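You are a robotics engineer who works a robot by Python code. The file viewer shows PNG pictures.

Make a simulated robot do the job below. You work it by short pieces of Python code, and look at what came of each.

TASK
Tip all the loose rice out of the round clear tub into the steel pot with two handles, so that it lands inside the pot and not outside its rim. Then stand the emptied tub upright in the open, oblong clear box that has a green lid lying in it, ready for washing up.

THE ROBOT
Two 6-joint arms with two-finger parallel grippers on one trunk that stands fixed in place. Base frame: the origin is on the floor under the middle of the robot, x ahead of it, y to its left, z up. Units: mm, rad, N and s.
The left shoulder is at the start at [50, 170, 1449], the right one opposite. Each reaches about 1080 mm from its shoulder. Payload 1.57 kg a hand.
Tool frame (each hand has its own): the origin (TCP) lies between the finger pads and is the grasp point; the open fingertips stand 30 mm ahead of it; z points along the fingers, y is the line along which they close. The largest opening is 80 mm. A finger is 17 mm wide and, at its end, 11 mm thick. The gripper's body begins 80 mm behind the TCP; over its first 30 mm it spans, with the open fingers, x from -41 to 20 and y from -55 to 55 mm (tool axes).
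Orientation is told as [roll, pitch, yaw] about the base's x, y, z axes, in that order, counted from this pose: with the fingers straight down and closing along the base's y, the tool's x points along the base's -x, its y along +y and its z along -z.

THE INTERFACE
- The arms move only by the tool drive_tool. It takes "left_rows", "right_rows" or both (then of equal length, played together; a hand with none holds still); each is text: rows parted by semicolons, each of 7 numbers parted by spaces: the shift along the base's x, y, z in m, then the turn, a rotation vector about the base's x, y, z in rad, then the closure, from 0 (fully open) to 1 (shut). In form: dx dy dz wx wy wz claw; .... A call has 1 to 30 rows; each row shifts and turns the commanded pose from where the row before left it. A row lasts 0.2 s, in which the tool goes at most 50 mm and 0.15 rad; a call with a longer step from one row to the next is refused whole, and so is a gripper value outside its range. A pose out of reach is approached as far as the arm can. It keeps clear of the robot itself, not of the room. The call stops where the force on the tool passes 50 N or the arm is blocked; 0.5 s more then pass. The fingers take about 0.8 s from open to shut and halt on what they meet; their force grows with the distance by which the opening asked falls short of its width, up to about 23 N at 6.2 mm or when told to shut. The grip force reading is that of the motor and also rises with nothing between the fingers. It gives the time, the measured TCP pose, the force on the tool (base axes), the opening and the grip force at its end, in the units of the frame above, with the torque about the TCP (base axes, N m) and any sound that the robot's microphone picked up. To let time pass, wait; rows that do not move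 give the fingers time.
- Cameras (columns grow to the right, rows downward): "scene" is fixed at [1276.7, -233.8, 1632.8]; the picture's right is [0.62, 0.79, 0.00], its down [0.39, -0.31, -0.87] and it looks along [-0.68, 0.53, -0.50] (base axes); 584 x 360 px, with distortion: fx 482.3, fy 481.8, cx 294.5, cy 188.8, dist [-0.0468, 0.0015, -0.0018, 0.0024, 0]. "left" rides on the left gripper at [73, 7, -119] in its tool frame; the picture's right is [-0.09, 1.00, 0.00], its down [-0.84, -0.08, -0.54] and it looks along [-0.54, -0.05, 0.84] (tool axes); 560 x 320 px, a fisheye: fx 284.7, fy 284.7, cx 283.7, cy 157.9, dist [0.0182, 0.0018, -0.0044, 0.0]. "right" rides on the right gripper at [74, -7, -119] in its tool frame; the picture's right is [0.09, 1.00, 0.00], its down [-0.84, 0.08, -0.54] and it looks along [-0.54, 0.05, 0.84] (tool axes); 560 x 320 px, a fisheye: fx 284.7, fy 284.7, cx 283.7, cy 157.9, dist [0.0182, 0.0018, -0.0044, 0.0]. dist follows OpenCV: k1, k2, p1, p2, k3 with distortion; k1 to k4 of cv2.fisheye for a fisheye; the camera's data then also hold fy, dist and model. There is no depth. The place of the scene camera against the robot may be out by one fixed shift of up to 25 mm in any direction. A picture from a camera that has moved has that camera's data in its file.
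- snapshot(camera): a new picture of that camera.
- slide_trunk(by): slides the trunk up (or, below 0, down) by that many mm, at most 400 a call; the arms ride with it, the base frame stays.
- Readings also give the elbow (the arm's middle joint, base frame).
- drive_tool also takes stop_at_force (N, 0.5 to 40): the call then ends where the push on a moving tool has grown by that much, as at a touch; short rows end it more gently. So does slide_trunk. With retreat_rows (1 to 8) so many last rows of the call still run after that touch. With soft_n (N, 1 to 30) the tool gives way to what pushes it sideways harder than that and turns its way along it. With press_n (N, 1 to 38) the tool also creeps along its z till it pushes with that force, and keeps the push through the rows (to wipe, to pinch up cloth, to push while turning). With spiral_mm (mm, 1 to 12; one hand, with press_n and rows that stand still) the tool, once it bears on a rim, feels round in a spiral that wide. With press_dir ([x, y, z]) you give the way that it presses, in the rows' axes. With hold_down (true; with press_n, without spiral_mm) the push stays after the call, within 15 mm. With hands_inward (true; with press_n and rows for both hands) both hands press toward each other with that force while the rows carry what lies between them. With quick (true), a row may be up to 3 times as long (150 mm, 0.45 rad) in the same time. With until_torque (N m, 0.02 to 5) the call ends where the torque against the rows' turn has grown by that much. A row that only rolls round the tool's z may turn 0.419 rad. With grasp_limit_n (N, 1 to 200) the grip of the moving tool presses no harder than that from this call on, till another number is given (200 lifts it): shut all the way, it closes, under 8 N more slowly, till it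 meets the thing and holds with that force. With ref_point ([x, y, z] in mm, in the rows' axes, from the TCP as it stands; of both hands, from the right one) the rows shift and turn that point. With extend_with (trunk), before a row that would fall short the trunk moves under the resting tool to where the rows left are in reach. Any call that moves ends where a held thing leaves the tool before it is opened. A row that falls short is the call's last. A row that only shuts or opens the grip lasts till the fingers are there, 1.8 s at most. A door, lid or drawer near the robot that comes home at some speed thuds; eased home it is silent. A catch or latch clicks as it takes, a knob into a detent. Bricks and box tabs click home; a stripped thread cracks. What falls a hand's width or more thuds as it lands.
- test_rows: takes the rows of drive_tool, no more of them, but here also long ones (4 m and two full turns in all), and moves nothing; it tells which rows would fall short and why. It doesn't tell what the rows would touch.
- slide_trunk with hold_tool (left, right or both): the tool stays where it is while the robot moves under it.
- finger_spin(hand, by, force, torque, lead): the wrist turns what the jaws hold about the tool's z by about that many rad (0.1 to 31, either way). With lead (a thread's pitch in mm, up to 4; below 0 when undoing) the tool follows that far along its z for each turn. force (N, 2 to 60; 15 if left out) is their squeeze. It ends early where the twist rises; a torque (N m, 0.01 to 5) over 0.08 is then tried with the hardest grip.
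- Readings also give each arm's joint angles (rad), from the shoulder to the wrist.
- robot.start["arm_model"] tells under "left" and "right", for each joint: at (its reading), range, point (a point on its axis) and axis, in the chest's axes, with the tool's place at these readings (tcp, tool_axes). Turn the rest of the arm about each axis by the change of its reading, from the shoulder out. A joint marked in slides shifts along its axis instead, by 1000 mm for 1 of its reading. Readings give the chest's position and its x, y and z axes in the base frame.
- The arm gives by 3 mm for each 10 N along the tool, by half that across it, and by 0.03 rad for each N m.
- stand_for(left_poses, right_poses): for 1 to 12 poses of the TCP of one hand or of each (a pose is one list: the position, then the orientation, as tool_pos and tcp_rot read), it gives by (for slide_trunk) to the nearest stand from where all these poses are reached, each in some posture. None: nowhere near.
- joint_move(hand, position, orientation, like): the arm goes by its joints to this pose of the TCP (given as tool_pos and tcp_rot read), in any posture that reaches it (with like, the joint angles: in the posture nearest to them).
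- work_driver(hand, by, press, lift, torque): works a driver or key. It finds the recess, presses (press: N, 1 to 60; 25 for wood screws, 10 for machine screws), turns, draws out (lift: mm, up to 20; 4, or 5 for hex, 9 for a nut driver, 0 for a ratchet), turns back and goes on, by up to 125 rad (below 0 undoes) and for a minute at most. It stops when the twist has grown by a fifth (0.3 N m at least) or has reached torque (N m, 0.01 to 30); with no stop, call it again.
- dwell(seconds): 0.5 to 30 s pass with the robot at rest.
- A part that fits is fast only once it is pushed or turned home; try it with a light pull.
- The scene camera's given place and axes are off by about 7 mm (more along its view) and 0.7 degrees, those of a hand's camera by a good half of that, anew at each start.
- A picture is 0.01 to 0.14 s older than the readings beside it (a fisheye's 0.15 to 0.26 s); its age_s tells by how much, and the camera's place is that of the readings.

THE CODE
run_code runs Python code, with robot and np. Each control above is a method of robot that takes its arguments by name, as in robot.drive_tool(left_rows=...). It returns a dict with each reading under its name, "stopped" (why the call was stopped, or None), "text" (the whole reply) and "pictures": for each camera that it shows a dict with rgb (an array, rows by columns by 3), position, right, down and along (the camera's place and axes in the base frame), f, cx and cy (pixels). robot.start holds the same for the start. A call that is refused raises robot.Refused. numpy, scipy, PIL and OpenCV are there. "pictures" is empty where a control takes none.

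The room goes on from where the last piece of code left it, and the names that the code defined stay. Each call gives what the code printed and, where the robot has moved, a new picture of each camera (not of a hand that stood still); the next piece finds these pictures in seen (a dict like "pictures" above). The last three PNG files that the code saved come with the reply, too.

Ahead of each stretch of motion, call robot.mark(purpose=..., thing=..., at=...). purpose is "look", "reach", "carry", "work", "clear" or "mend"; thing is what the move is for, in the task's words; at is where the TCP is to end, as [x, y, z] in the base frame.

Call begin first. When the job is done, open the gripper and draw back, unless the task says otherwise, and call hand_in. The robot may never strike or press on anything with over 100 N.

Request:
begin()

```text
The code runs in /workdir/runs/start0.
clock: 0.0
left_tool_pos: [793.5, 170.1, 1228.4]
left_tcp_rot: [0.0, 0.0, -0.001]
left_force: [0.5, 0.1, -0.4]
left_moment: [0.02, 0.01, 0.01]
left_gripper_width: 80.1
left_grip_force: 0.0
left_joint angles: [0.0, 0.0, 0.157, 0.185, 0.0, -1.569, 0.0]
left_elbow: [693.1, 171.9, 1447.2]
right_tool_pos: [794.5, -170.0, 1227.3]
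right_tcp_rot: [-0.001, 0.002, 0.001]
right_force: [-0.1, -0.2, -0.1]
right_moment: [0.01, -0.01, 0.0]
right_gripper_width: 80.2
right_grip_force: 0.1
right_joint angles: [0.0, 0.0, 0.148, 0.194, 0.0, -1.571, 0.0]
right_elbow: [693.5, -167.1, 1448.6]
trunk travel left (down, up): [-954.0, 16.0]
chest position: [2.0, 0.4, 1447.1]
chest axes: [[1.0, 0.0, -0.0018], [0.0, 1.0, 0.0], [0.0018, 0.0, 1.0]]
at 0 s; pictures: scene, right, left
```

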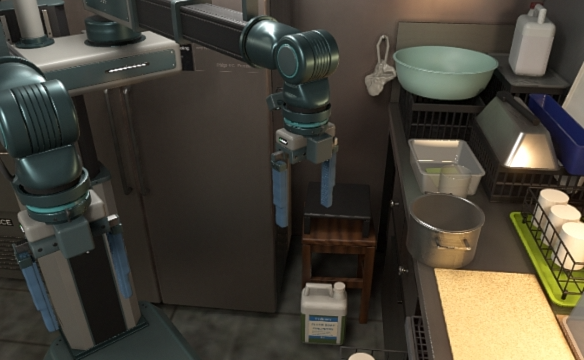

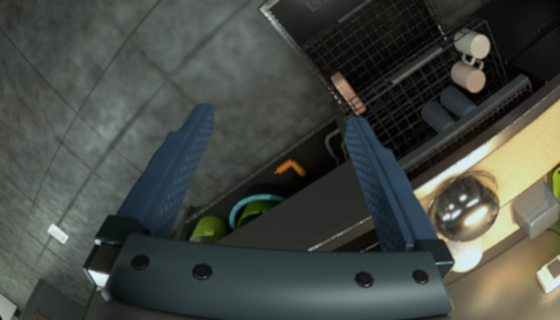

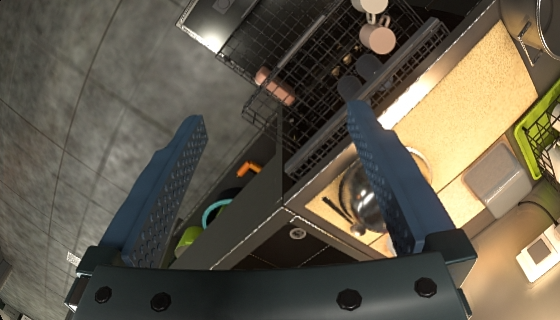

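```python
from PIL import Image
import cv2
S=robot.start
print(S.keys())
print(S['arm_model'])
for k,p in S['pictures'].items():
    print(k,{a:b for a,b in p.items() if a!='rgb'})
    im=Image.fromarray(p['rgb']); im.resize((im.width*3,im.height*3),Image.LANCZOS).save(f'{k}.png')
```

```text
dict_keys(['stopped', 'text', 'clock', 'left_tool_pos', 'left_tcp_rot', 'left_force', 'left_moment', 'left_gripper_width', 'left_grip_force', 'left_joint angles', 'left_elbow', 'right_tool_pos', 'right_tcp_rot', 'right_force', 'right_moment', 'right_gripper_width', 'right_grip_force', 'right_joint angles', 'right_elbow', 'trunk travel left (down, up)', 'chest position', 'chest axes', 'pictures', 'arm_model'])
{'left': {'at': [0.0, 0.0, 0.15656, 0.18483, 0.0, -1.56975, 0.0], 'range': [[-1.8675, 1.8675], [0.0, 0.0], [0.0, 0.24435], [0.0, 0.24435], [-2.86234, 2.86234], [-2.00713, 2.00713], [-3.00197, 3.00197]], 'point': [[47.6, 170.0, -109.2], [47.4, 170.0, 0.8], [484.0, 170.0, 1.6], [688.9, 170.0, 1.9], [688.9, 170.0, 1.9], [788.9, 170.0, 2.1], [789.0, 170.0, -62.9]], 'axis': [[-0.0018, 0.0, 1.0], [0.0, 0.0, 0.0], [1.0, 0.0, 0.0018], [1.0, 0.0, 0.0018], [-1.0, 0.0, -0.0018], [0.0, -1.0, -0.0001], [-0.0028, -0.0001, 1.0]], 'slides': [False, False, True, True, False, False, False], 'tcp': [789.5, 170.0, -217.9], 'tool_axes': [[-1.0, 0.0, -0.0028], [0.0, 1.0, 0.0001], [0.0028, 0.0001, -1.0]]}, 'right': {'at': [0.0, 0.00017, 0.14765, 0.19373, 0.0, -1.5701, 0.0], 'range': [[-1.8675, 1.8675], [0.0, 0.0], [0.0, 0.24435], [0.0, 0.24435], [-2.86234, 2.86234], [-2.00713, 2.00713], [-3.00197, 3.00197]], 'point': [[47.6, -170.0, -109.2], [47.4, -170.0, 0.8], [475.1, -170.0, 1.6], [688.9, -170.0, 1.9], [688.9, -170.0, 1.9], [788.9, -170.0, 2.1], [789.1, -170.0, -62.9]], 'axis': [[0.0018, 0.0, -1.0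], [0.0, 0.0, 0.0], [1.0, 0.0, 0.0018], [1.0, 0.0, 0.0018], [1.0, 0.0, 0.0018], [0.0, -1.0, 0.0], [0.0025, 0.0, -1.0]], 'slides': [False, False, True, True, False, False, False], 'tcp': [789.5, -170.0, -217.9], 'tool_axes': [[-1.0, 0.0001, -0.0025], [0.0001, 1.0, 0.0], [0.0025, 0.0, -1.0]]}}
scene {'position': array([1276.7, -233.8, 1632.8]), 'right': array([0.6172, 0.7868, 0.    ]), 'down': array([ 0.3945, -0.3095, -0.8652]), 'along': array([-0.6807,  0.534 , -0.5014]), 'f': 482.3, 'cx': 294.5, 'cy': 188.8, 'fy': 481.8, 'dist': array([-0.0468,  0.0015, -0.0018,  0.0024,  0.    ]), 'model': 'radial', 'age_s': 0.12}
right {'position': array([ 720.6, -175.8, 1346.9]), 'right': array([-0.093 ,  0.9957, -0.    ]), 'down': array([0.8373, 0.0783, 0.5411]), 'along': array([ 0.5388,  0.0503, -0.8409]), 'f': 284.7, 'cx': 283.7, 'cy': 157.9, 'fy': 284.7, 'dist': array([ 0.0182,  0.0018, -0.0044,  0.    ]), 'model': 'fisheye', 'age_s': 0.199}
left {'position': array([ 721.2,  176.7, 1344.8]), 'right': array([0.0902, 0.996 , 0.0019]), 'down': array([ 0.8366, -0.0768,  0.5423]), 'along': array([ 0.5402, -0.0474, -0.8402]), 'f': 284.7, 'cx': 283.7, 'cy': 157.9, 'fy': 284.7, 'dist': array([ 0.0182,  0.0018, -0.0044,  0.    ]), 'model': 'fisheye', 'age_s': 0.175}
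at 0 s; pictures: scene.png, right.png, left.png
```

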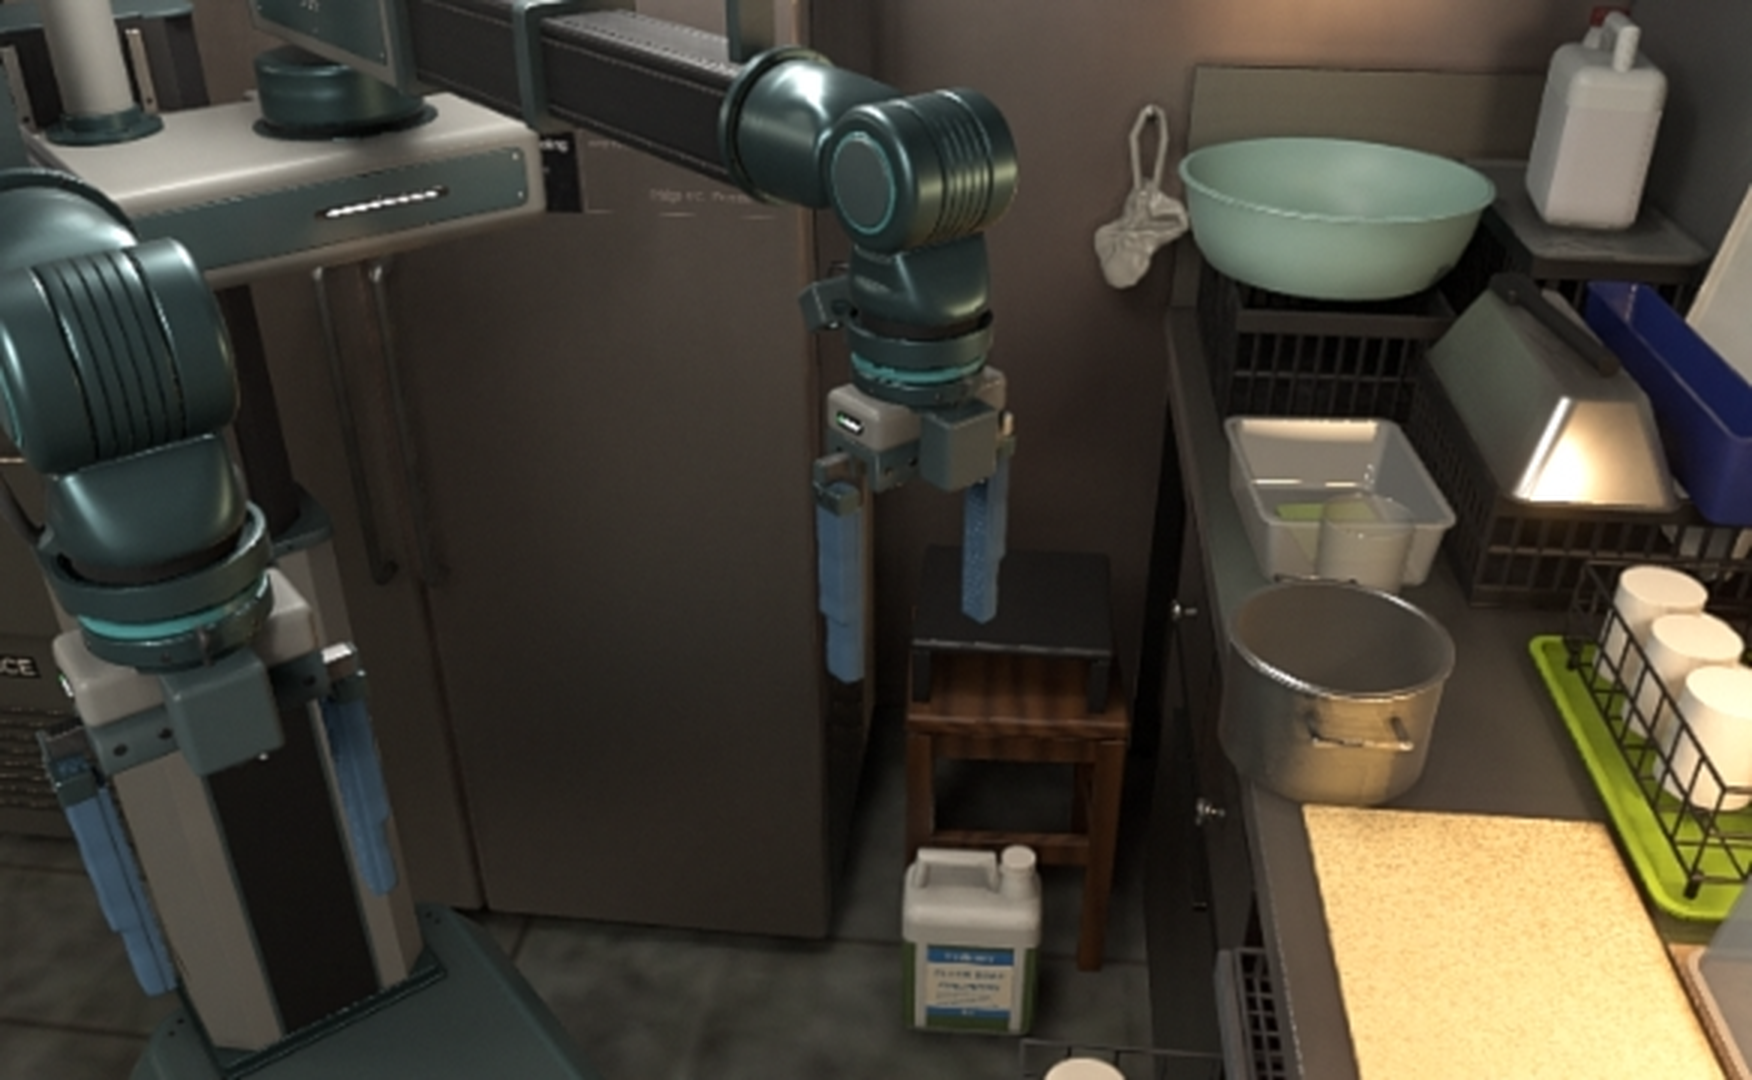

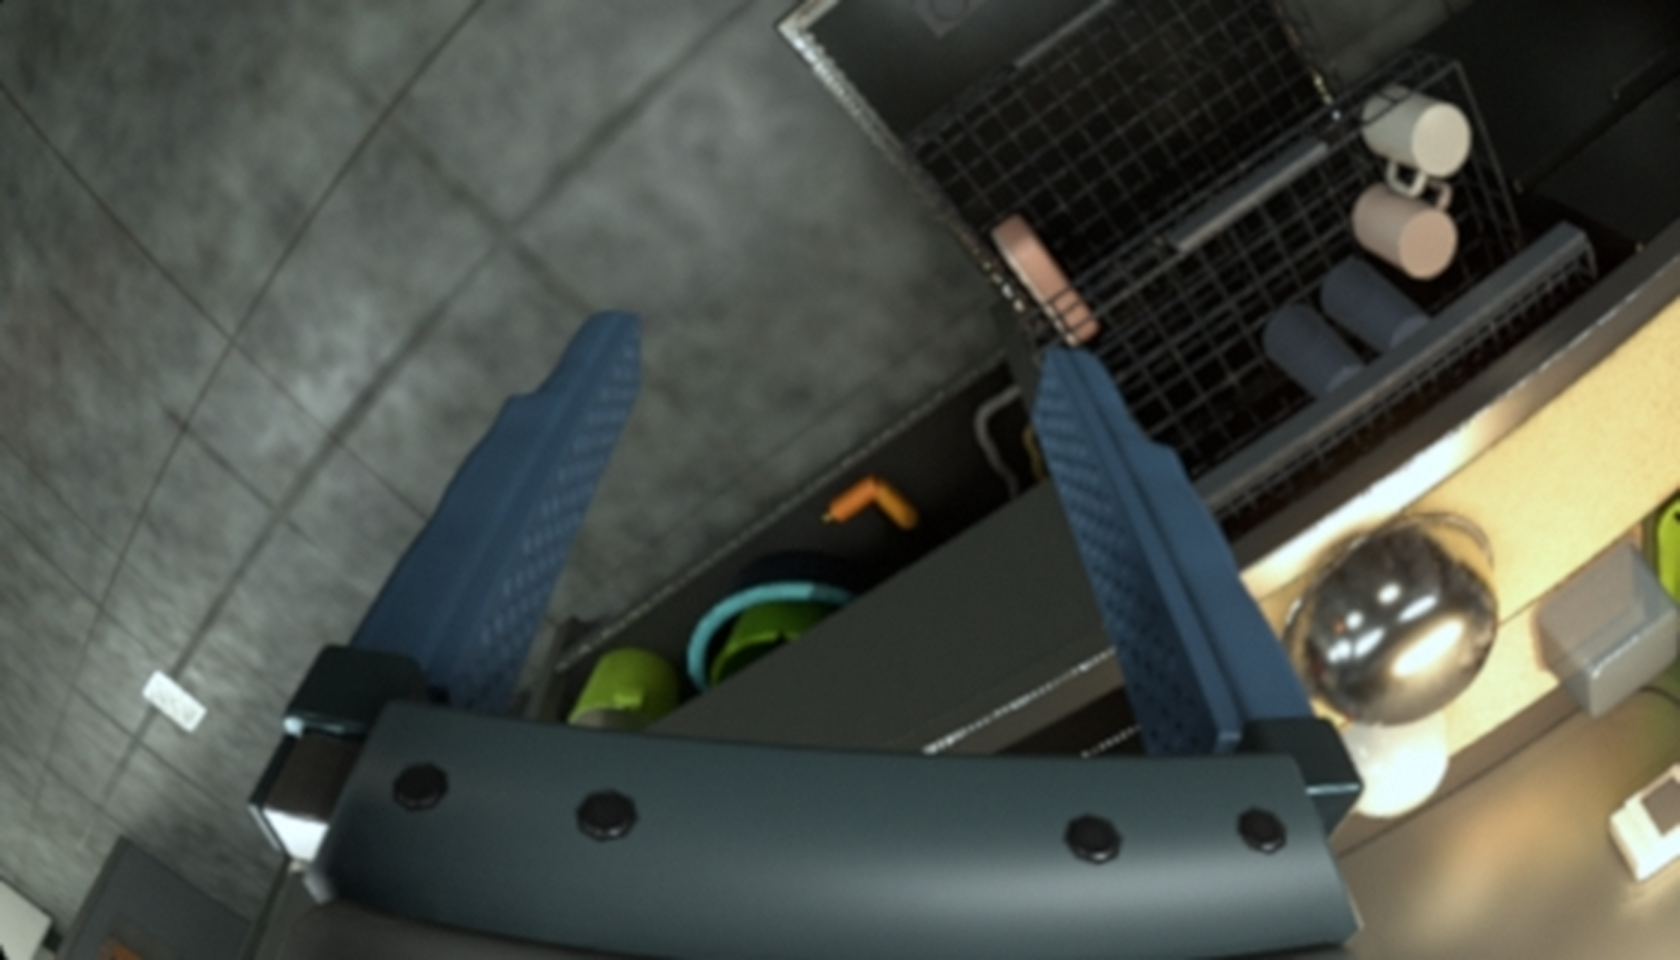

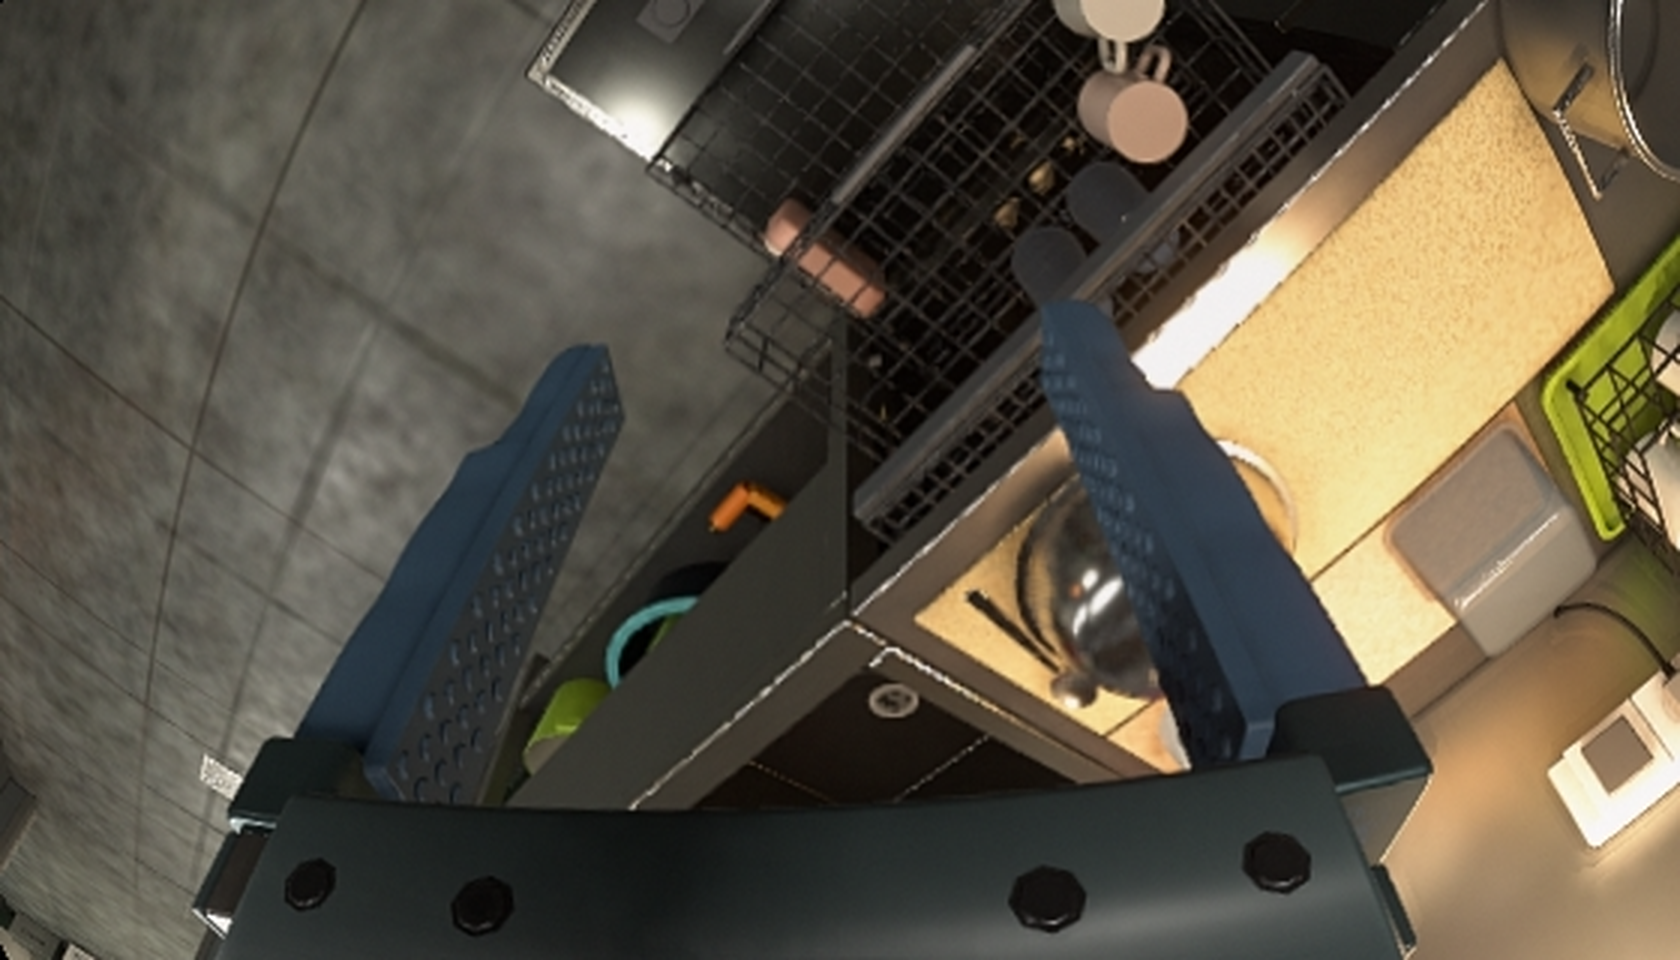

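```python
def crop(p,x0,y0,x1,y1,s,name,gamma=1.0):
    a=p['rgb'] if isinstance(p,dict) else p
    a=(255*(a/255.)**gamma).astype(np.uint8)
    im=Image.fromarray(a).crop((x0,y0,x1,y1)); im=im.resize((im.width*s,im.height*s),Image.BICUBIC); im.save(name)
def ray(p,u,v):
    K=np.array([[p['f'],0,p['cx']],[0,p['fy'],p['cy']],[0,0,1.]])
    pt=np.array([[[u,v]]],float)
    if p['model']=='fisheye': n=cv2.fisheye.undistortPoints(pt,K,np.array(p['dist'],float)).ravel()
    else: n=cv2.undistortPoints(pt,K,np.array(p['dist'],float)).ravel()
    d=n[0]*p['right']+n[1]*p['down']+p['along']; return d/np.linalg.norm(d)
def onz(p,u,v,z):
    d=ray(p,u,v); return p['position']+d*(z-p['position'][2])/d[2]
def proj(p,P):
    P=np.atleast_2d(np.array(P,float))-p['position']
    c=np.stack([P@p['right'],P@p['down'],P@p['along']],1)
    if p['model']=='fisheye':
        r=np.hypot(c[:,0],c[:,1]); th=np.arctan2(r,c[:,2]); k=p['dist']
        td=th*(1+k[0]*th**2+k[1]*th**4+k[2]*th**6+k[3]*th**8)
        return np.stack([p['cx']+p['f']*td*c[:,0]/np.maximum(r,1e-9),p['cy']+p['fy']*td*c[:,1]/np.maximum(r,1e-9)],1)
    K=np.array([[p['f'],0,p['cx']],[0,p['fy'],p['cy']],[0,0,1.]])
    return cv2.projectPoints(c,np.zeros(3),np.zeros(3),K,np.array(p['dist'],float))[0].reshape(-1,2)
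def tri(obs):
    A=np.zeros((3,3));b=np.zeros(3)
    for p,u,v in obs:
        d=ray(p,u,v);M=np.eye(3)-np.outer(d,d);A+=M;b+=M@p['position']
    X=np.linalg.solve(A,b)
    return X,[np.round(proj(p,X)[0]-[u,v],1) for p,u,v in obs]
P0=S['pictures']; sc=P0['scene'];L0=P0['left'];R0=P0['right']
crop(sc,395,125,505,280,9,'a.png',0.8)
crop(L0,440,0,560,130,8,'b.png',0.8)
# board corners
f=lambda a:(a+0.5)/3-0.5
print(tri([(sc,f(1305),f(806)),(L0,f(1503),f(58))]))
print(tri([(sc,f(1604),f(824)),(L0,f(1615),f(288))]))
```

```text
(array([753.65720489, 613.23200038, 855.1341547 ]), [array([-2.3,  2.2]), array([3.5, 1.6])])
(array([921.92549529, 792.04254986, 848.78451555]), [array([-2.3,  3.2]), array([3.4, 1.6])])
at 0 s; pictures: a.png, b.png
```

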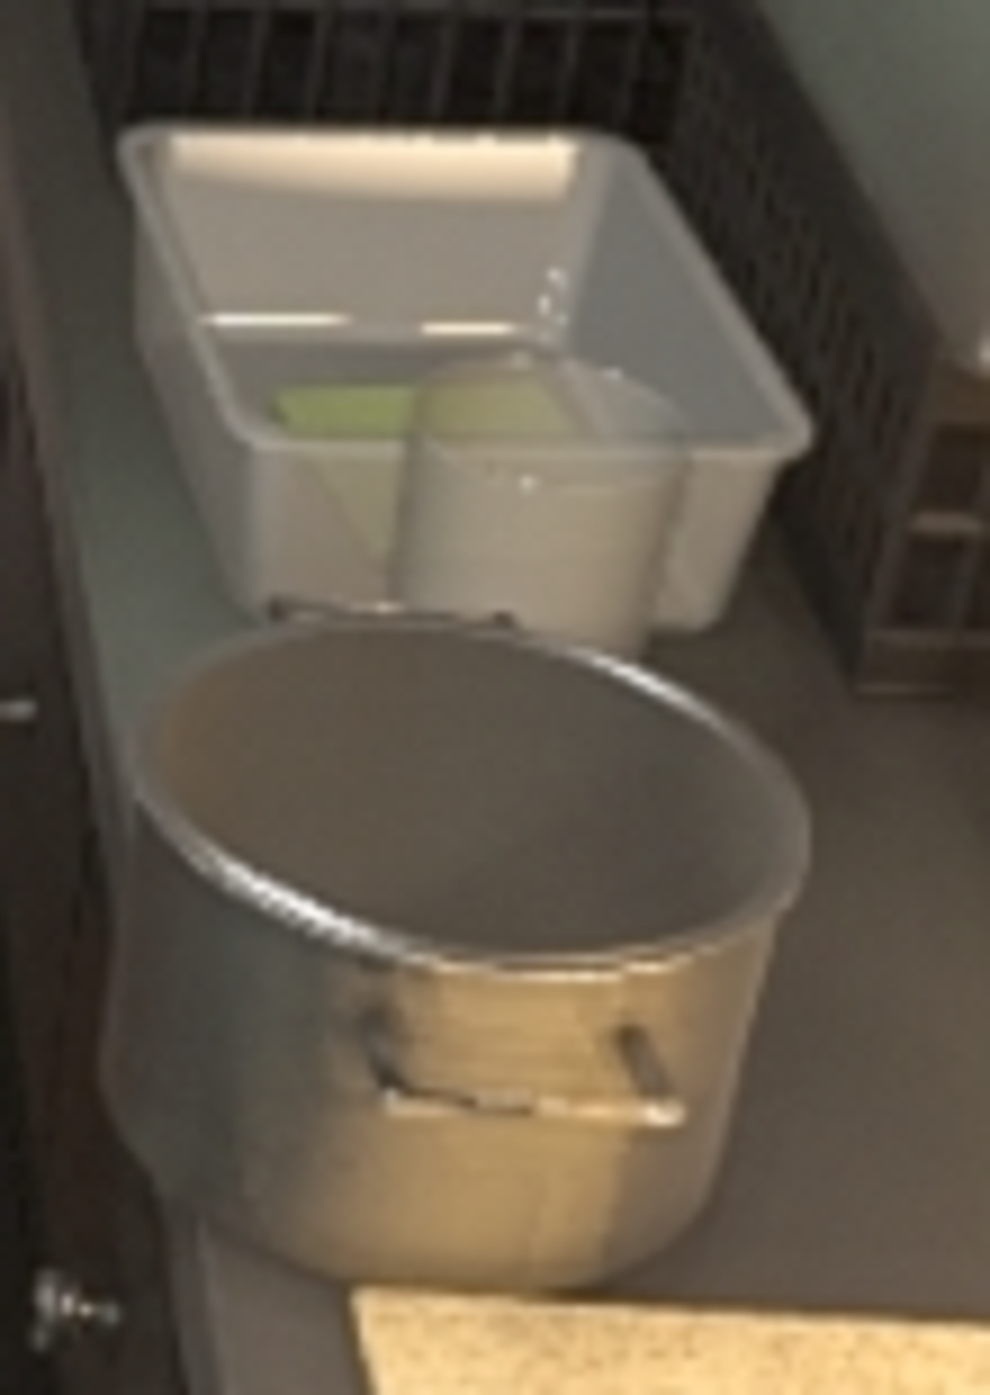

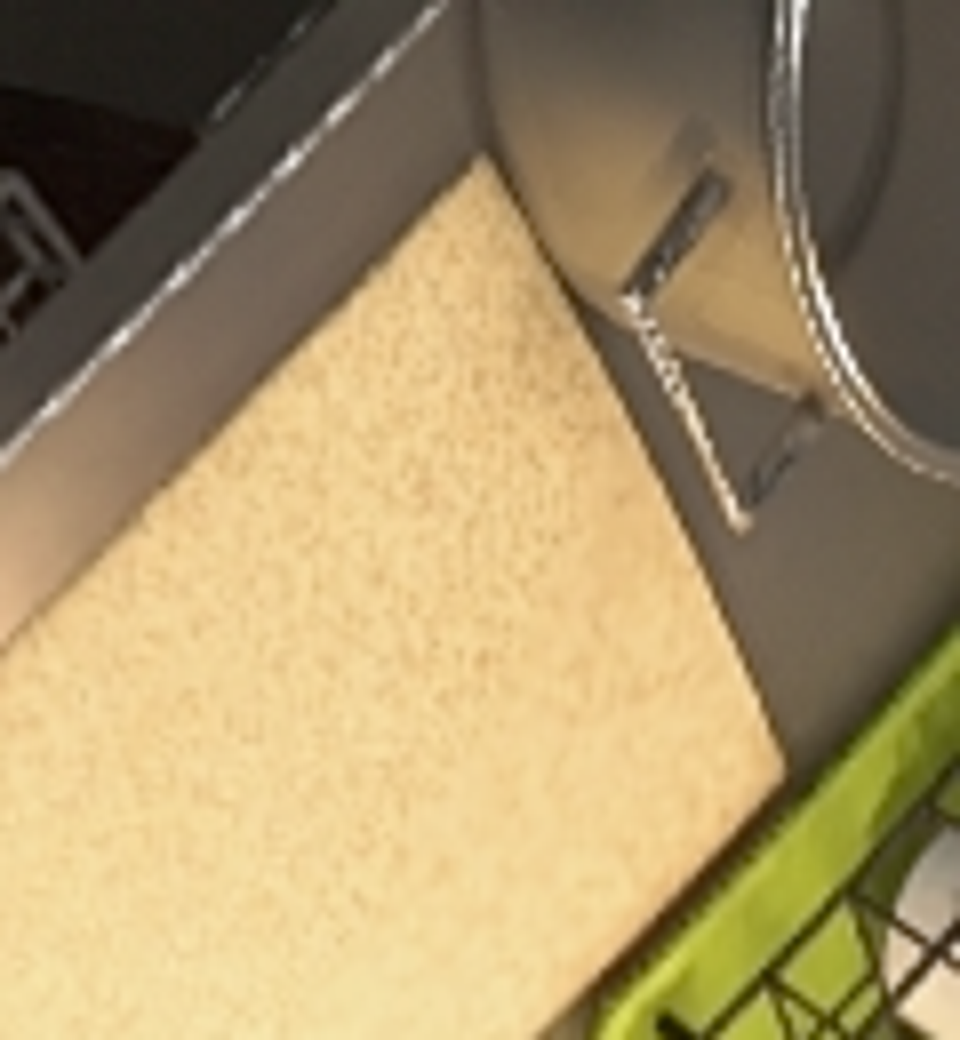

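```python
np.set_printoptions(precision=1,suppress=True)
g=lambda u,v:(395+(u+.5)/9-.5,125+(v+.5)/9-.5)
def circ(P):
    P=np.array(P)[:,:2];A=np.c_[2*P,np.ones(len(P))];s=np.linalg.lstsq(A,(P**2).sum(1),rcond=None)[0]
    r=np.sqrt(s[2]+s[0]**2+s[1]**2);return s[:2],r,np.hypot(*(P-s[:2]).T)-r
pot=[(130,770),(190,665),(300,622),(430,618),(600,652),(730,725),(808,840),(770,925),(680,965),(570,978),(420,962),(240,890)]
tub=[(412,415),(450,372),(520,355),(610,370),(690,435),(640,478),(530,485),(440,455)]
for z in (950,970,990,1010):
    print(z,circ([onz(sc,*g(*q),z) for q in pot]))
for z in (930,950,970,990):
    print('tub',z,circ([onz(sc,*g(*q),z) for q in tub]))
print('potbase',circ([onz(sc,*g(*q),845) for q in [(170,1200),(260,1262),(350,1290),(560,1290),(650,1250),(710,1180)]]))
for z in (930,950,970):
    print('box',z,[onz(sc,*g(*q),z) for q in [(112,125),(630,130),(820,455),(245,450)]])
print('boxbase',[onz(sc,*g(*q),848) for q in [(245,625),(715,630),(200,335),(555,335)]])
h=lambda u,v:(440+(u+.5)/8-.5,(v+.5)/8-.5)
print(tri([(sc,*g(392,1100)),(L0,*h(628,298))]),tri([(sc,*g(678,1112)),(L0,*h(742,524))]))
for z in (970,990,1010):
    print(z,circ([onz(L0,*h(*q),z) for q in [(775,5),(768,120),(782,260),(825,380),(890,450),(955,485)]]))
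print('edge',[onz(sc,f(a),f(b),848) for a,b in [(1172,320),(1215,600),(1260,860),(1290,1070)]])
print('crate',[onz(sc,f(a),f(b),848) for a,b in [(1470,605),(1600,612)]])
```

```text
950 (array([689.7, 731.1]), np.float64(96.0457733214681), array([ 0.6, -1.5,  1. ,  0.8,  1.2, -2.1, -1.1,  0.9,  0.8,  0.5,  0. ,
       -1.3]))
970 (array([706.9, 702.9]), np.float64(93.23248177719331), array([ 0.6, -1.4,  0.9,  0.8,  1.1, -2. , -1. ,  0.9,  0.8,  0.5,  0. ,
       -1.2]))
990 (array([724.1, 674.6]), np.float64(90.41919023293214), array([ 0.6, -1.4,  0.9,  0.8,  1.1, -1.9, -1. ,  0.8,  0.8,  0.5,  0. ,
       -1.2]))
1010 (array([741.3, 646.3]), np.float64(87.60589868864972), array([ 0.6, -1.3,  0.9,  0.7,  1.1, -1.9, -1. ,  0.8,  0.7,  0.5,  0. ,
       -1.1]))
tub 930 (array([546.5, 975.1]), np.float64(48.11766505339744), array([-1.6, -4.1,  1.9,  2.4, -0.9, -2.7,  1.9,  2.7]))
tub 950 (array([567.3, 940.7]), np.float64(46.7483518760139), array([-1.5, -4. ,  1.8,  2.3, -0.9, -2.6,  1.8,  2.6]))
tub 970 (array([588.1, 906.3]), np.float64(45.37903869863368), array([-1.5, -3.8,  1.8,  2.2, -0.9, -2.6,  1.8,  2.6]))
tub 990 (array([608.8, 871.9]), np.float64(44.00972552124781), array([-1.4, -3.7,  1.7,  2.2, -0.9, -2.5,  1.7,  2.5]))
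potbase (array([696.9, 713.7]), np.float64(89.61765237217278), array([-1.8,  1.8,  1.3, -1.1, -1.8,  1.6]))
box 930 [array([ 288.4, 1049. ,  930. ]), array([ 417.9, 1207.3,  930. ]), array([ 619.3, 1027.6,  930. ]), array([495.1, 875.4, 930. ])]
box 950 [array([ 316.5, 1012.5,  950. ]), array([ 442.3, 1166.3,  950. ]), array([638. , 991.7, 950. ]), array([517.3, 843.8, 950. ])]
box 970 [array([344.7, 976. , 970. ]), array([ 466.8, 1125.3,  970. ]), array([656.7, 955.8, 970. ]), array([539.6, 812.2, 970. ])]
boxbase [array([488.2, 900.8, 848. ]), array([ 594.2, 1029.5,  848. ]), array([ 330.3, 1067.7,  848. ]), array([ 418.4, 1180.1,  848. ])]
(array([773.2, 579. , 948.8]), [array([-2.4,  2.6]), array([4.2, 1.9])]) (array([822. , 634.5, 946.3]), [array([-2.4,  3.1]), array([4.2, 1.9])])
970 (array([711.2, 668.6]), np.float64(85.98618151573541), array([-0. , -0.2,  0.4,  0.4, -1.2,  0.6]))
990 (array([711.7, 642.4]), np.float64(81.39780470061282), array([-0. , -0.2,  0.4,  0.4, -1.2,  0.6]))
1010 (array([712.3, 616.1]), np.float64(76.80942788547064), array([-0. , -0.2,  0.3,  0.4, -1.1,  0.5]))
edge [array([-113.4, 1418.3,  848. ]), array([477.4, 830.9, 848. ]), array([767.4, 549.1, 848. ]), array([918.3, 397.1, 848. ])]
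crate [array([ 649.1, 1032.2,  848. ]), array([ 741.6, 1126.5,  848. ])]
at 0 s; pictures: none, as the robot has not moved
```

```python
from scipy.spatial.transform import Rotation as Rot, Slerp
print('fridge',[onz(sc,f(a),f(b),0) for a,b in [(830,935),(485,908),(875,712)]])
print('stool',[onz(sc,f(a),f(b),0) for a,b in [(1090,968)]])
print('rack',tri([(R0,f(1005),f(225)),(L0,f(780),f(205))]),tri([(R0,f(1440),f(140)),(L0,f(1122),f(5))]),tri([(R0,f(1427),f(243)),(L0,f(1147),f(122))]),tri([(R0,f(782),f(28)),(L0,f(530),f(76))]))
for r in ["0 0 -0.05 0 0 0 0","0 0 -0.15 0 0 0 0","0 0 -0.4 0 0 0 0","-0.267 0.568 -0.1 0 0 0.87 0"]:
    print(r, robot.test_rows(left_rows=r)['text'])
```

```text
fridge [array([-86.9, 726.8,   0. ]), array([-475.4,  322.7,    0. ]), array([-515. , 1148.5,    0. ])]
stool [array([215. , 997.3,   0. ])]
rack (array([1008.9,   57.5,  238.6]), [array([ 0.2, -1.5]), array([0.1, 1.5])]) (array([749.6, 400. , 617. ]), [array([ 0.1, -0.3]), array([0. , 0.4])]) (array([854.1, 423.3, 614.5]), [array([ 0.2, -0.8]), array([0., 1.])]) (array([ 784. , -259.4,  205.9]), [array([ 0. , -0.5]), array([0. , 0.5])])
0 0 -0.05 0 0 0 0 left hand would fall short: row 1 (row 1: the arm can't take that pose from this posture; short by 49.0 mm and 0.0 rad; the last pose is in reach with the trunk moved by -50.0 mm; with extend_with the robot looks for a place from which the rows are in reach)
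0 0 -0.15 0 0 0 0 left hand would fall short: row 1 (row 1: the arm can't take that pose from this posture; short by 149.0 mm and 0.0 rad; the last pose is in reach with the trunk moved by -150.0 mm; with extend_with the robot looks for a place from which the rows are in reach)
0 0 -0.4 0 0 0 0 left hand would fall short: row 1 (row 1: the arm can't take that pose from this posture; short by 399.0 mm and 0.0 rad; the last pose is in reach with the trunk moved by -400.0 mm; with extend_with the robot looks for a place from which the rows are in reach)
-0.267 0.568 -0.1 0 0 0.87 0 left hand would fall short: row 1 (row 1: the arm can't take that pose from this posture; short by 623.0 mm and 0.855 rad; the last pose is in reach with the trunk moved by -100.0 mm; with extend_with the robot looks for a place from which the rows are in reach)
at 0 s; pictures: scene
```

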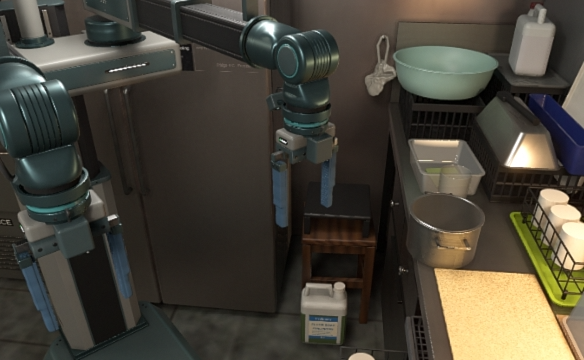

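```python
R00=np.diag([-1.,1,-1])
def Rof(rpy): return Rot.from_euler('xyz',rpy).as_matrix()@R00
def rpyof(R): return Rot.from_matrix(R@R00.T).as_euler('xyz')
last=S
def pose(r=None):
    r=r or last; return np.array(r['left_tool_pos'],float),Rof(r['left_tcp_rot'])
def Rax(a,t): return Rot.from_rotvec(np.array(a,float)*t).as_matrix()
SH=np.array([50.,170.4])
def fk(q0,rad,q4,q5,q6,wz):
    # azimuth, wrist radius, roll, pitch, tool roll, wrist height
    Rz=Rax([0,0,1],q0)
    R=Rz@Rax([-1,0,0],q4)@Rax([0,-1,0],q5+np.pi/2)@Rax([0,0,1],q6)@R00
    W=np.array([SH[0]+rad*np.cos(q0),SH[1]+rad*np.sin(q0),wz])
    return W+220*R[:,2],R
def rows_from(poses,claws,start):
    out=[];p,R=start
    for (p2,R2),c in zip(poses,claws):
        d=(p2-p)/1000;w=Rot.from_matrix(R2@R.T).as_rotvec()
        out.append(' '.join(f'{x:.5f}' for x in (*d,*w))+f' {c:.3f}');p,R=p2,R2
    return ';'.join(out)
def ease(n,a=0.25):
    t=(np.arange(n)+.5)/n; v=np.minimum(1,np.minimum(t,1-t)/a); return np.cumsum(v)/v.sum()
def show(r):
    global last
    last=r
    for k in ['stopped','clock','left_tool_pos','left_tcp_rot','left_force','left_moment','left_gripper_width','left_grip_force','left_joint angles','chest position']:
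        print(k,r.get(k))
    if 'sound' in r['text'] or 'short' in r['text']: print(r['text'])
p,R=pose()
wz=p[2]+220
ps=[fk(s*np.radians(50),743.5,0,-np.pi/2,0,wz) for s in ease(19)]
rows=rows_from(ps,[0]*19,(p,R))
print(robot.test_rows(left_rows=rows)['text'])
robot.mark(purpose='reach',thing='round clear tub',at=[float(x) for x in ps[-1][0]])
r=robot.drive_tool(left_rows=rows);show(r);print(r['text'])
L1=robot.snapshot(camera='left')['pictures']['left']
crop(L1,0,0,560,320,3,'a.png')
```

```text
left hand would fall short: row 14 (row 14: the arm can't take that pose from this posture; short by 11.0 mm and 0.017 rad; another posture of the arm reaches the last pose; with extend_with the robot looks for a place from which the rows are in reach)
stopped None
clock 3.2
left_tool_pos [656.4, 602.9, 1227.5]
left_tcp_rot [-0.004, 0.004, 0.622]
left_force [-0.2, 0.3, 0.4]
left_moment [-0.04, 0.02, -0.02]
left_gripper_width 80.1
left_grip_force 0.1
left_joint angles [0.623, 0.0, 0.159, 0.183, 0.003, -1.573, -0.002]
chest position [2.8, 1.0, 1448.3]
clock: 3.2
left_tool_pos: [656.4, 602.9, 1227.5]
left_tcp_rot: [-0.004, 0.004, 0.622]
left_force: [-0.2, 0.3, 0.4]
left_moment: [-0.04, 0.02, -0.02]
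left_gripper_width: 80.1
left_grip_force: 0.1
left_joint angles: [0.623, 0.0, 0.159, 0.183, 0.003, -1.573, -0.002]
left_elbow: [574.4, 543.5, 1450.6]
left hand out of reach, approached as far as the arm can: row 13 (row 13: the arm can't take that pose from this posture; short by 24.0 mm and 0.035 rad)
right_tool_pos: [794.4, -169.5, 1227.5]
right_tcp_rot: [-0.001, 0.002, 0.001]
right_force: [0.1, -0.1, -0.4]
right_moment: [0.01, -0.01, -0.02]
right_gripper_width: 80.2
right_grip_force: 0.1
right_joint angles: [0.0, 0.0, 0.148, 0.194, 0.0, -1.571, 0.0]
right_elbow: [692.4, -168.3, 1444.5]
left joints allow a turn about the tool's z of: [2.967, -2.967]
trunk travel left (down, up): [-954.0, 16.0]
chest position: [2.8, 1.0, 1448.3]
chest axes: [[1.0, 0.0001, -0.0016], [-0.0001, 1.0, -0.0006], [0.0016, 0.0006, 1.0]]
clock: 3.2
left_tool_pos: [656.4, 602.9, 1227.5]
left_tcp_rot: [-0.004, 0.004, 0.622]
left_force: [-0.2, 0.3, 0.4]
left_moment: [-0.04, 0.02, -0.02]
left_gripper_width: 80.1
left_grip_force: 0.1
left_joint angles: [0.623, 0.0, 0.159, 0.183, 0.003, -1.573, -0.002]
left_elbow: [574.4, 543.5, 1450.6]
left hand out of reach, approached as far as the arm can: row 13 (row 13: the arm can't take that pose from this posture; short by 24.0 mm and 0.035 rad)
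right_tool_pos: [794.4, -169.5, 1227.5]
right_tcp_rot: [-0.001, 0.002, 0.001]
right_force: [0.1, -0.1, -0.4]
right_moment: [0.01, -0.01, -0.02]
right_gripper_width: 80.2
right_grip_force: 0.1
right_joint angles: [0.0, 0.0, 0.148, 0.194, 0.0, -1.571, 0.0]
right_elbow: [692.4, -168.3, 1444.5]
left joints allow a turn about the tool's z of: [2.967, -2.967]
trunk travel left (down, up): [-954.0, 16.0]
chest position: [2.8, 1.0, 1448.3]
chest axes: [[1.0, 0.0001, -0.0016], [-0.0001, 1.0, -0.0006], [0.0016, 0.0006, 1.0]]
at 3 s; pictures: scene, left, a.png
```

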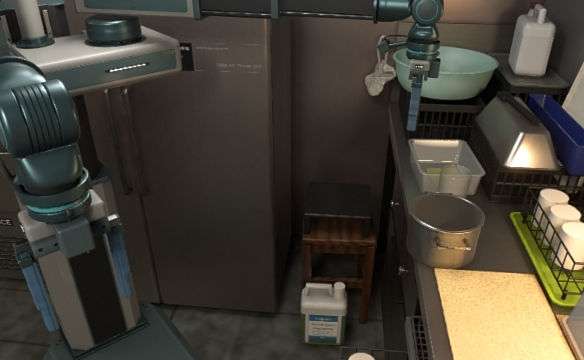

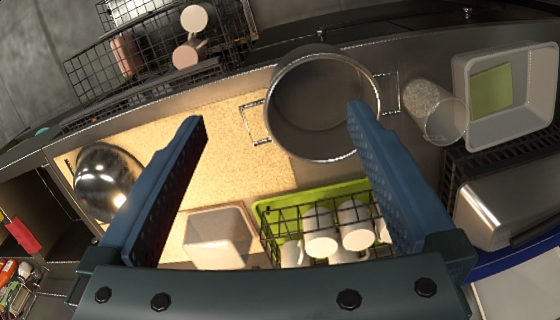

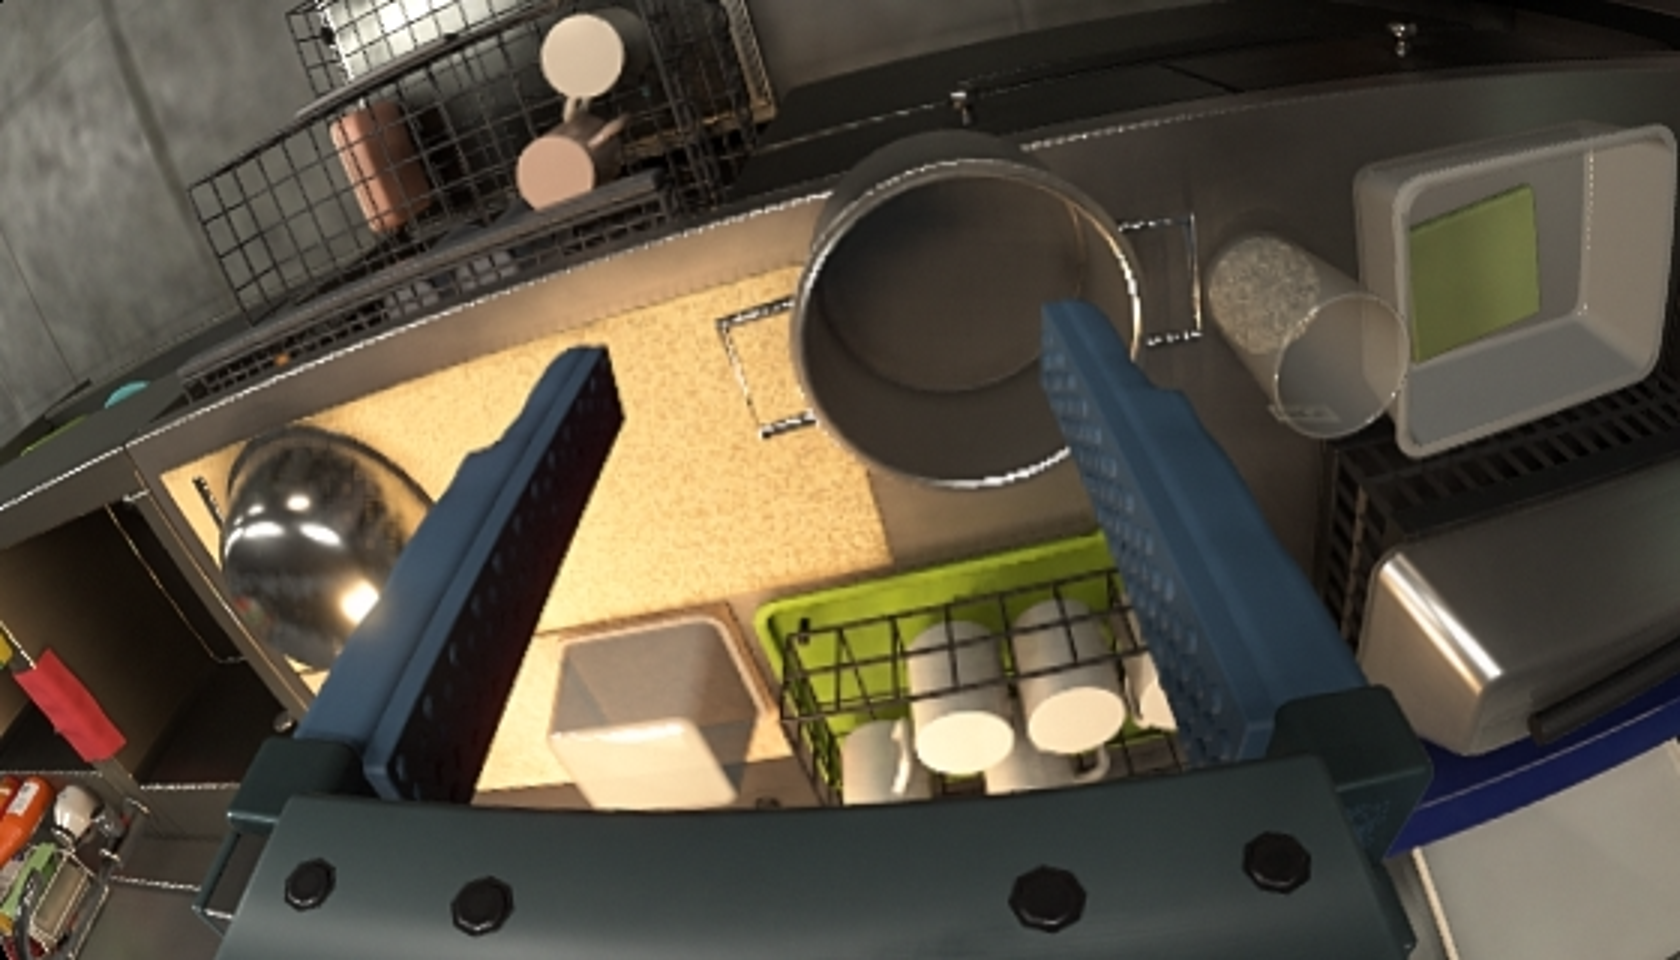

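```python
sc1=seen['scene']
crop(L1,385,60,485,160,11,'a.png',0.7)
crop(L1,430,25,560,165,8,'b.png',0.8)
crop(sc1,0,0,584,360,3,'c.png',0.7)
p,R=pose()
for az in (37,40,45,50,55,60):
  for rad in (600,743,850):
    ps=[fk(0.623+s*(np.radians(az)-0.623),743.5+s*(rad-743.5),0,-np.pi/2,0,p[2]+220) for s in ease(10)]
    print(az,rad,robot.test_rows(left_rows=rows_from(ps,[0]*10,(p,R)))['text'])
```

```text
37 600 left hand would fall short: row 8 (row 8: the arm can't take that pose from this posture; short by 19.0 mm and 0.0 rad; no clear posture reaches the last pose from here; with extend_with the robot looks for a place from which the rows are in reach)
37 743 left hand would fall short: row 4 (row 4: the arm can't take that pose from this posture; short by 4.0 mm and 0.0 rad; no clear posture reaches the last pose from here; with extend_with the robot looks for a place from which the rows are in reach)
37 850 left hand would fall short: row 4 (row 4: the arm can't take that pose from this posture; short by 7.0 mm and 0.0 rad; no clear posture reaches the last pose from here; with extend_with the robot looks for a place from which the rows are in reach)
40 600 left hand would fall short: row 8 (row 8: the arm can't take that pose from this posture; short by 20.0 mm and 0.017 rad; no clear posture reaches the last pose from here; with extend_with the robot looks for a place from which the rows are in reach)
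40 743 left hand would fall short: row 4 (row 4: the arm can't take that pose from this posture; short by 8.0 mm and 0.017 rad; no clear posture reaches the last pose from here; with extend_with the robot looks for a place from which the rows are in reach)
40 850 left hand would fall short: row 8 (row 8: the arm is stretched; short by 16.0 mm and 0.017 rad; no clear posture reaches the last pose from here; with extend_with the robot looks for a place from which the rows are in reach)
45 600 left hand would fall short: row 8 (row 8: the arm can't take that pose from this posture; short by 23.0 mm and 0.017 rad; no clear posture reaches the last pose from here; with extend_with the robot looks for a place from which the rows are in reach)
45 743 left hand would fall short: row 4 (row 4: the arm can't take that pose from this posture; short by 9.0 mm and 0.017 rad; no clear posture reaches the last pose from here; with extend_with the robot looks for a place from which the rows are in reach)
45 850 left hand would fall short: row 8 (row 8: the arm is stretched; short by 21.0 mm and 0.017 rad; no clear posture reaches the last pose from here; with extend_with the robot looks for a place from which the rows are in reach)
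50 600 left hand would fall short: row 8 (row 8: the arm can't take that pose from this posture; short by 18.0 mm and 0.017 rad; no clear posture reaches the last pose from here; with extend_with the robot looks for a place from which the rows are in reach)
50 743 left hand would fall short: row 8 (row 8: the arm can't take that pose from this posture; short by 23.0 mm and 0.035 rad; no clear posture reaches the last pose from here; with extend_with the robot looks for a place from which the rows are in reach)
50 850 left hand would fall short: row 8 (row 8: the arm is stretched; short by 19.0 mm and 0.017 rad; no clear posture reaches the last pose from here; with extend_with the robot looks for a place from which the rows are in reach)
55 600 left hand would fall short: row 8 (row 8: the arm can't take that pose from this posture; short by 22.0 mm and 0.035 rad; no clear posture reaches the last pose from here; with extend_with the robot looks for a place from which the rows are in reach)
55 743 left hand would fall short: row 8 (row 8: the arm can't take that pose from this posture; short by 21.0 mm and 0.035 rad; no clear posture reaches the last pose from here; with extend_with the robot looks for a place from which the rows are in reach)
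55 850 left hand would fall short: row 8 (row 8: the arm is stretched; short by 19.0 mm and 0.017 rad; no clear posture reaches the last pose from here; with extend_with the robot looks for a place from which the rows are in reach)
60 600 left hand would fall short: row 8 (row 8: the arm can't take that pose from this posture; short by 20.0 mm and 0.035 rad; no clear posture reaches the last pose from here; with extend_with the robot looks for a place from which the rows are in reach)
60 743 left hand would fall short: row 8 (row 8: the arm can't take that pose from this posture; short by 20.0 mm and 0.035 rad; no clear posture reaches the last pose from here; with extend_with the robot looks for a place from which the rows are in reach)
60 850 left hand would fall short: row 8 (row 8: the arm is stretched; short by 23.0 mm and 0.035 rad; no clear posture reaches the last pose from here; with extend_with the robot looks for a place from which the rows are in reach)
at 3 s; pictures: scene, a.png, b.png, c.png
```

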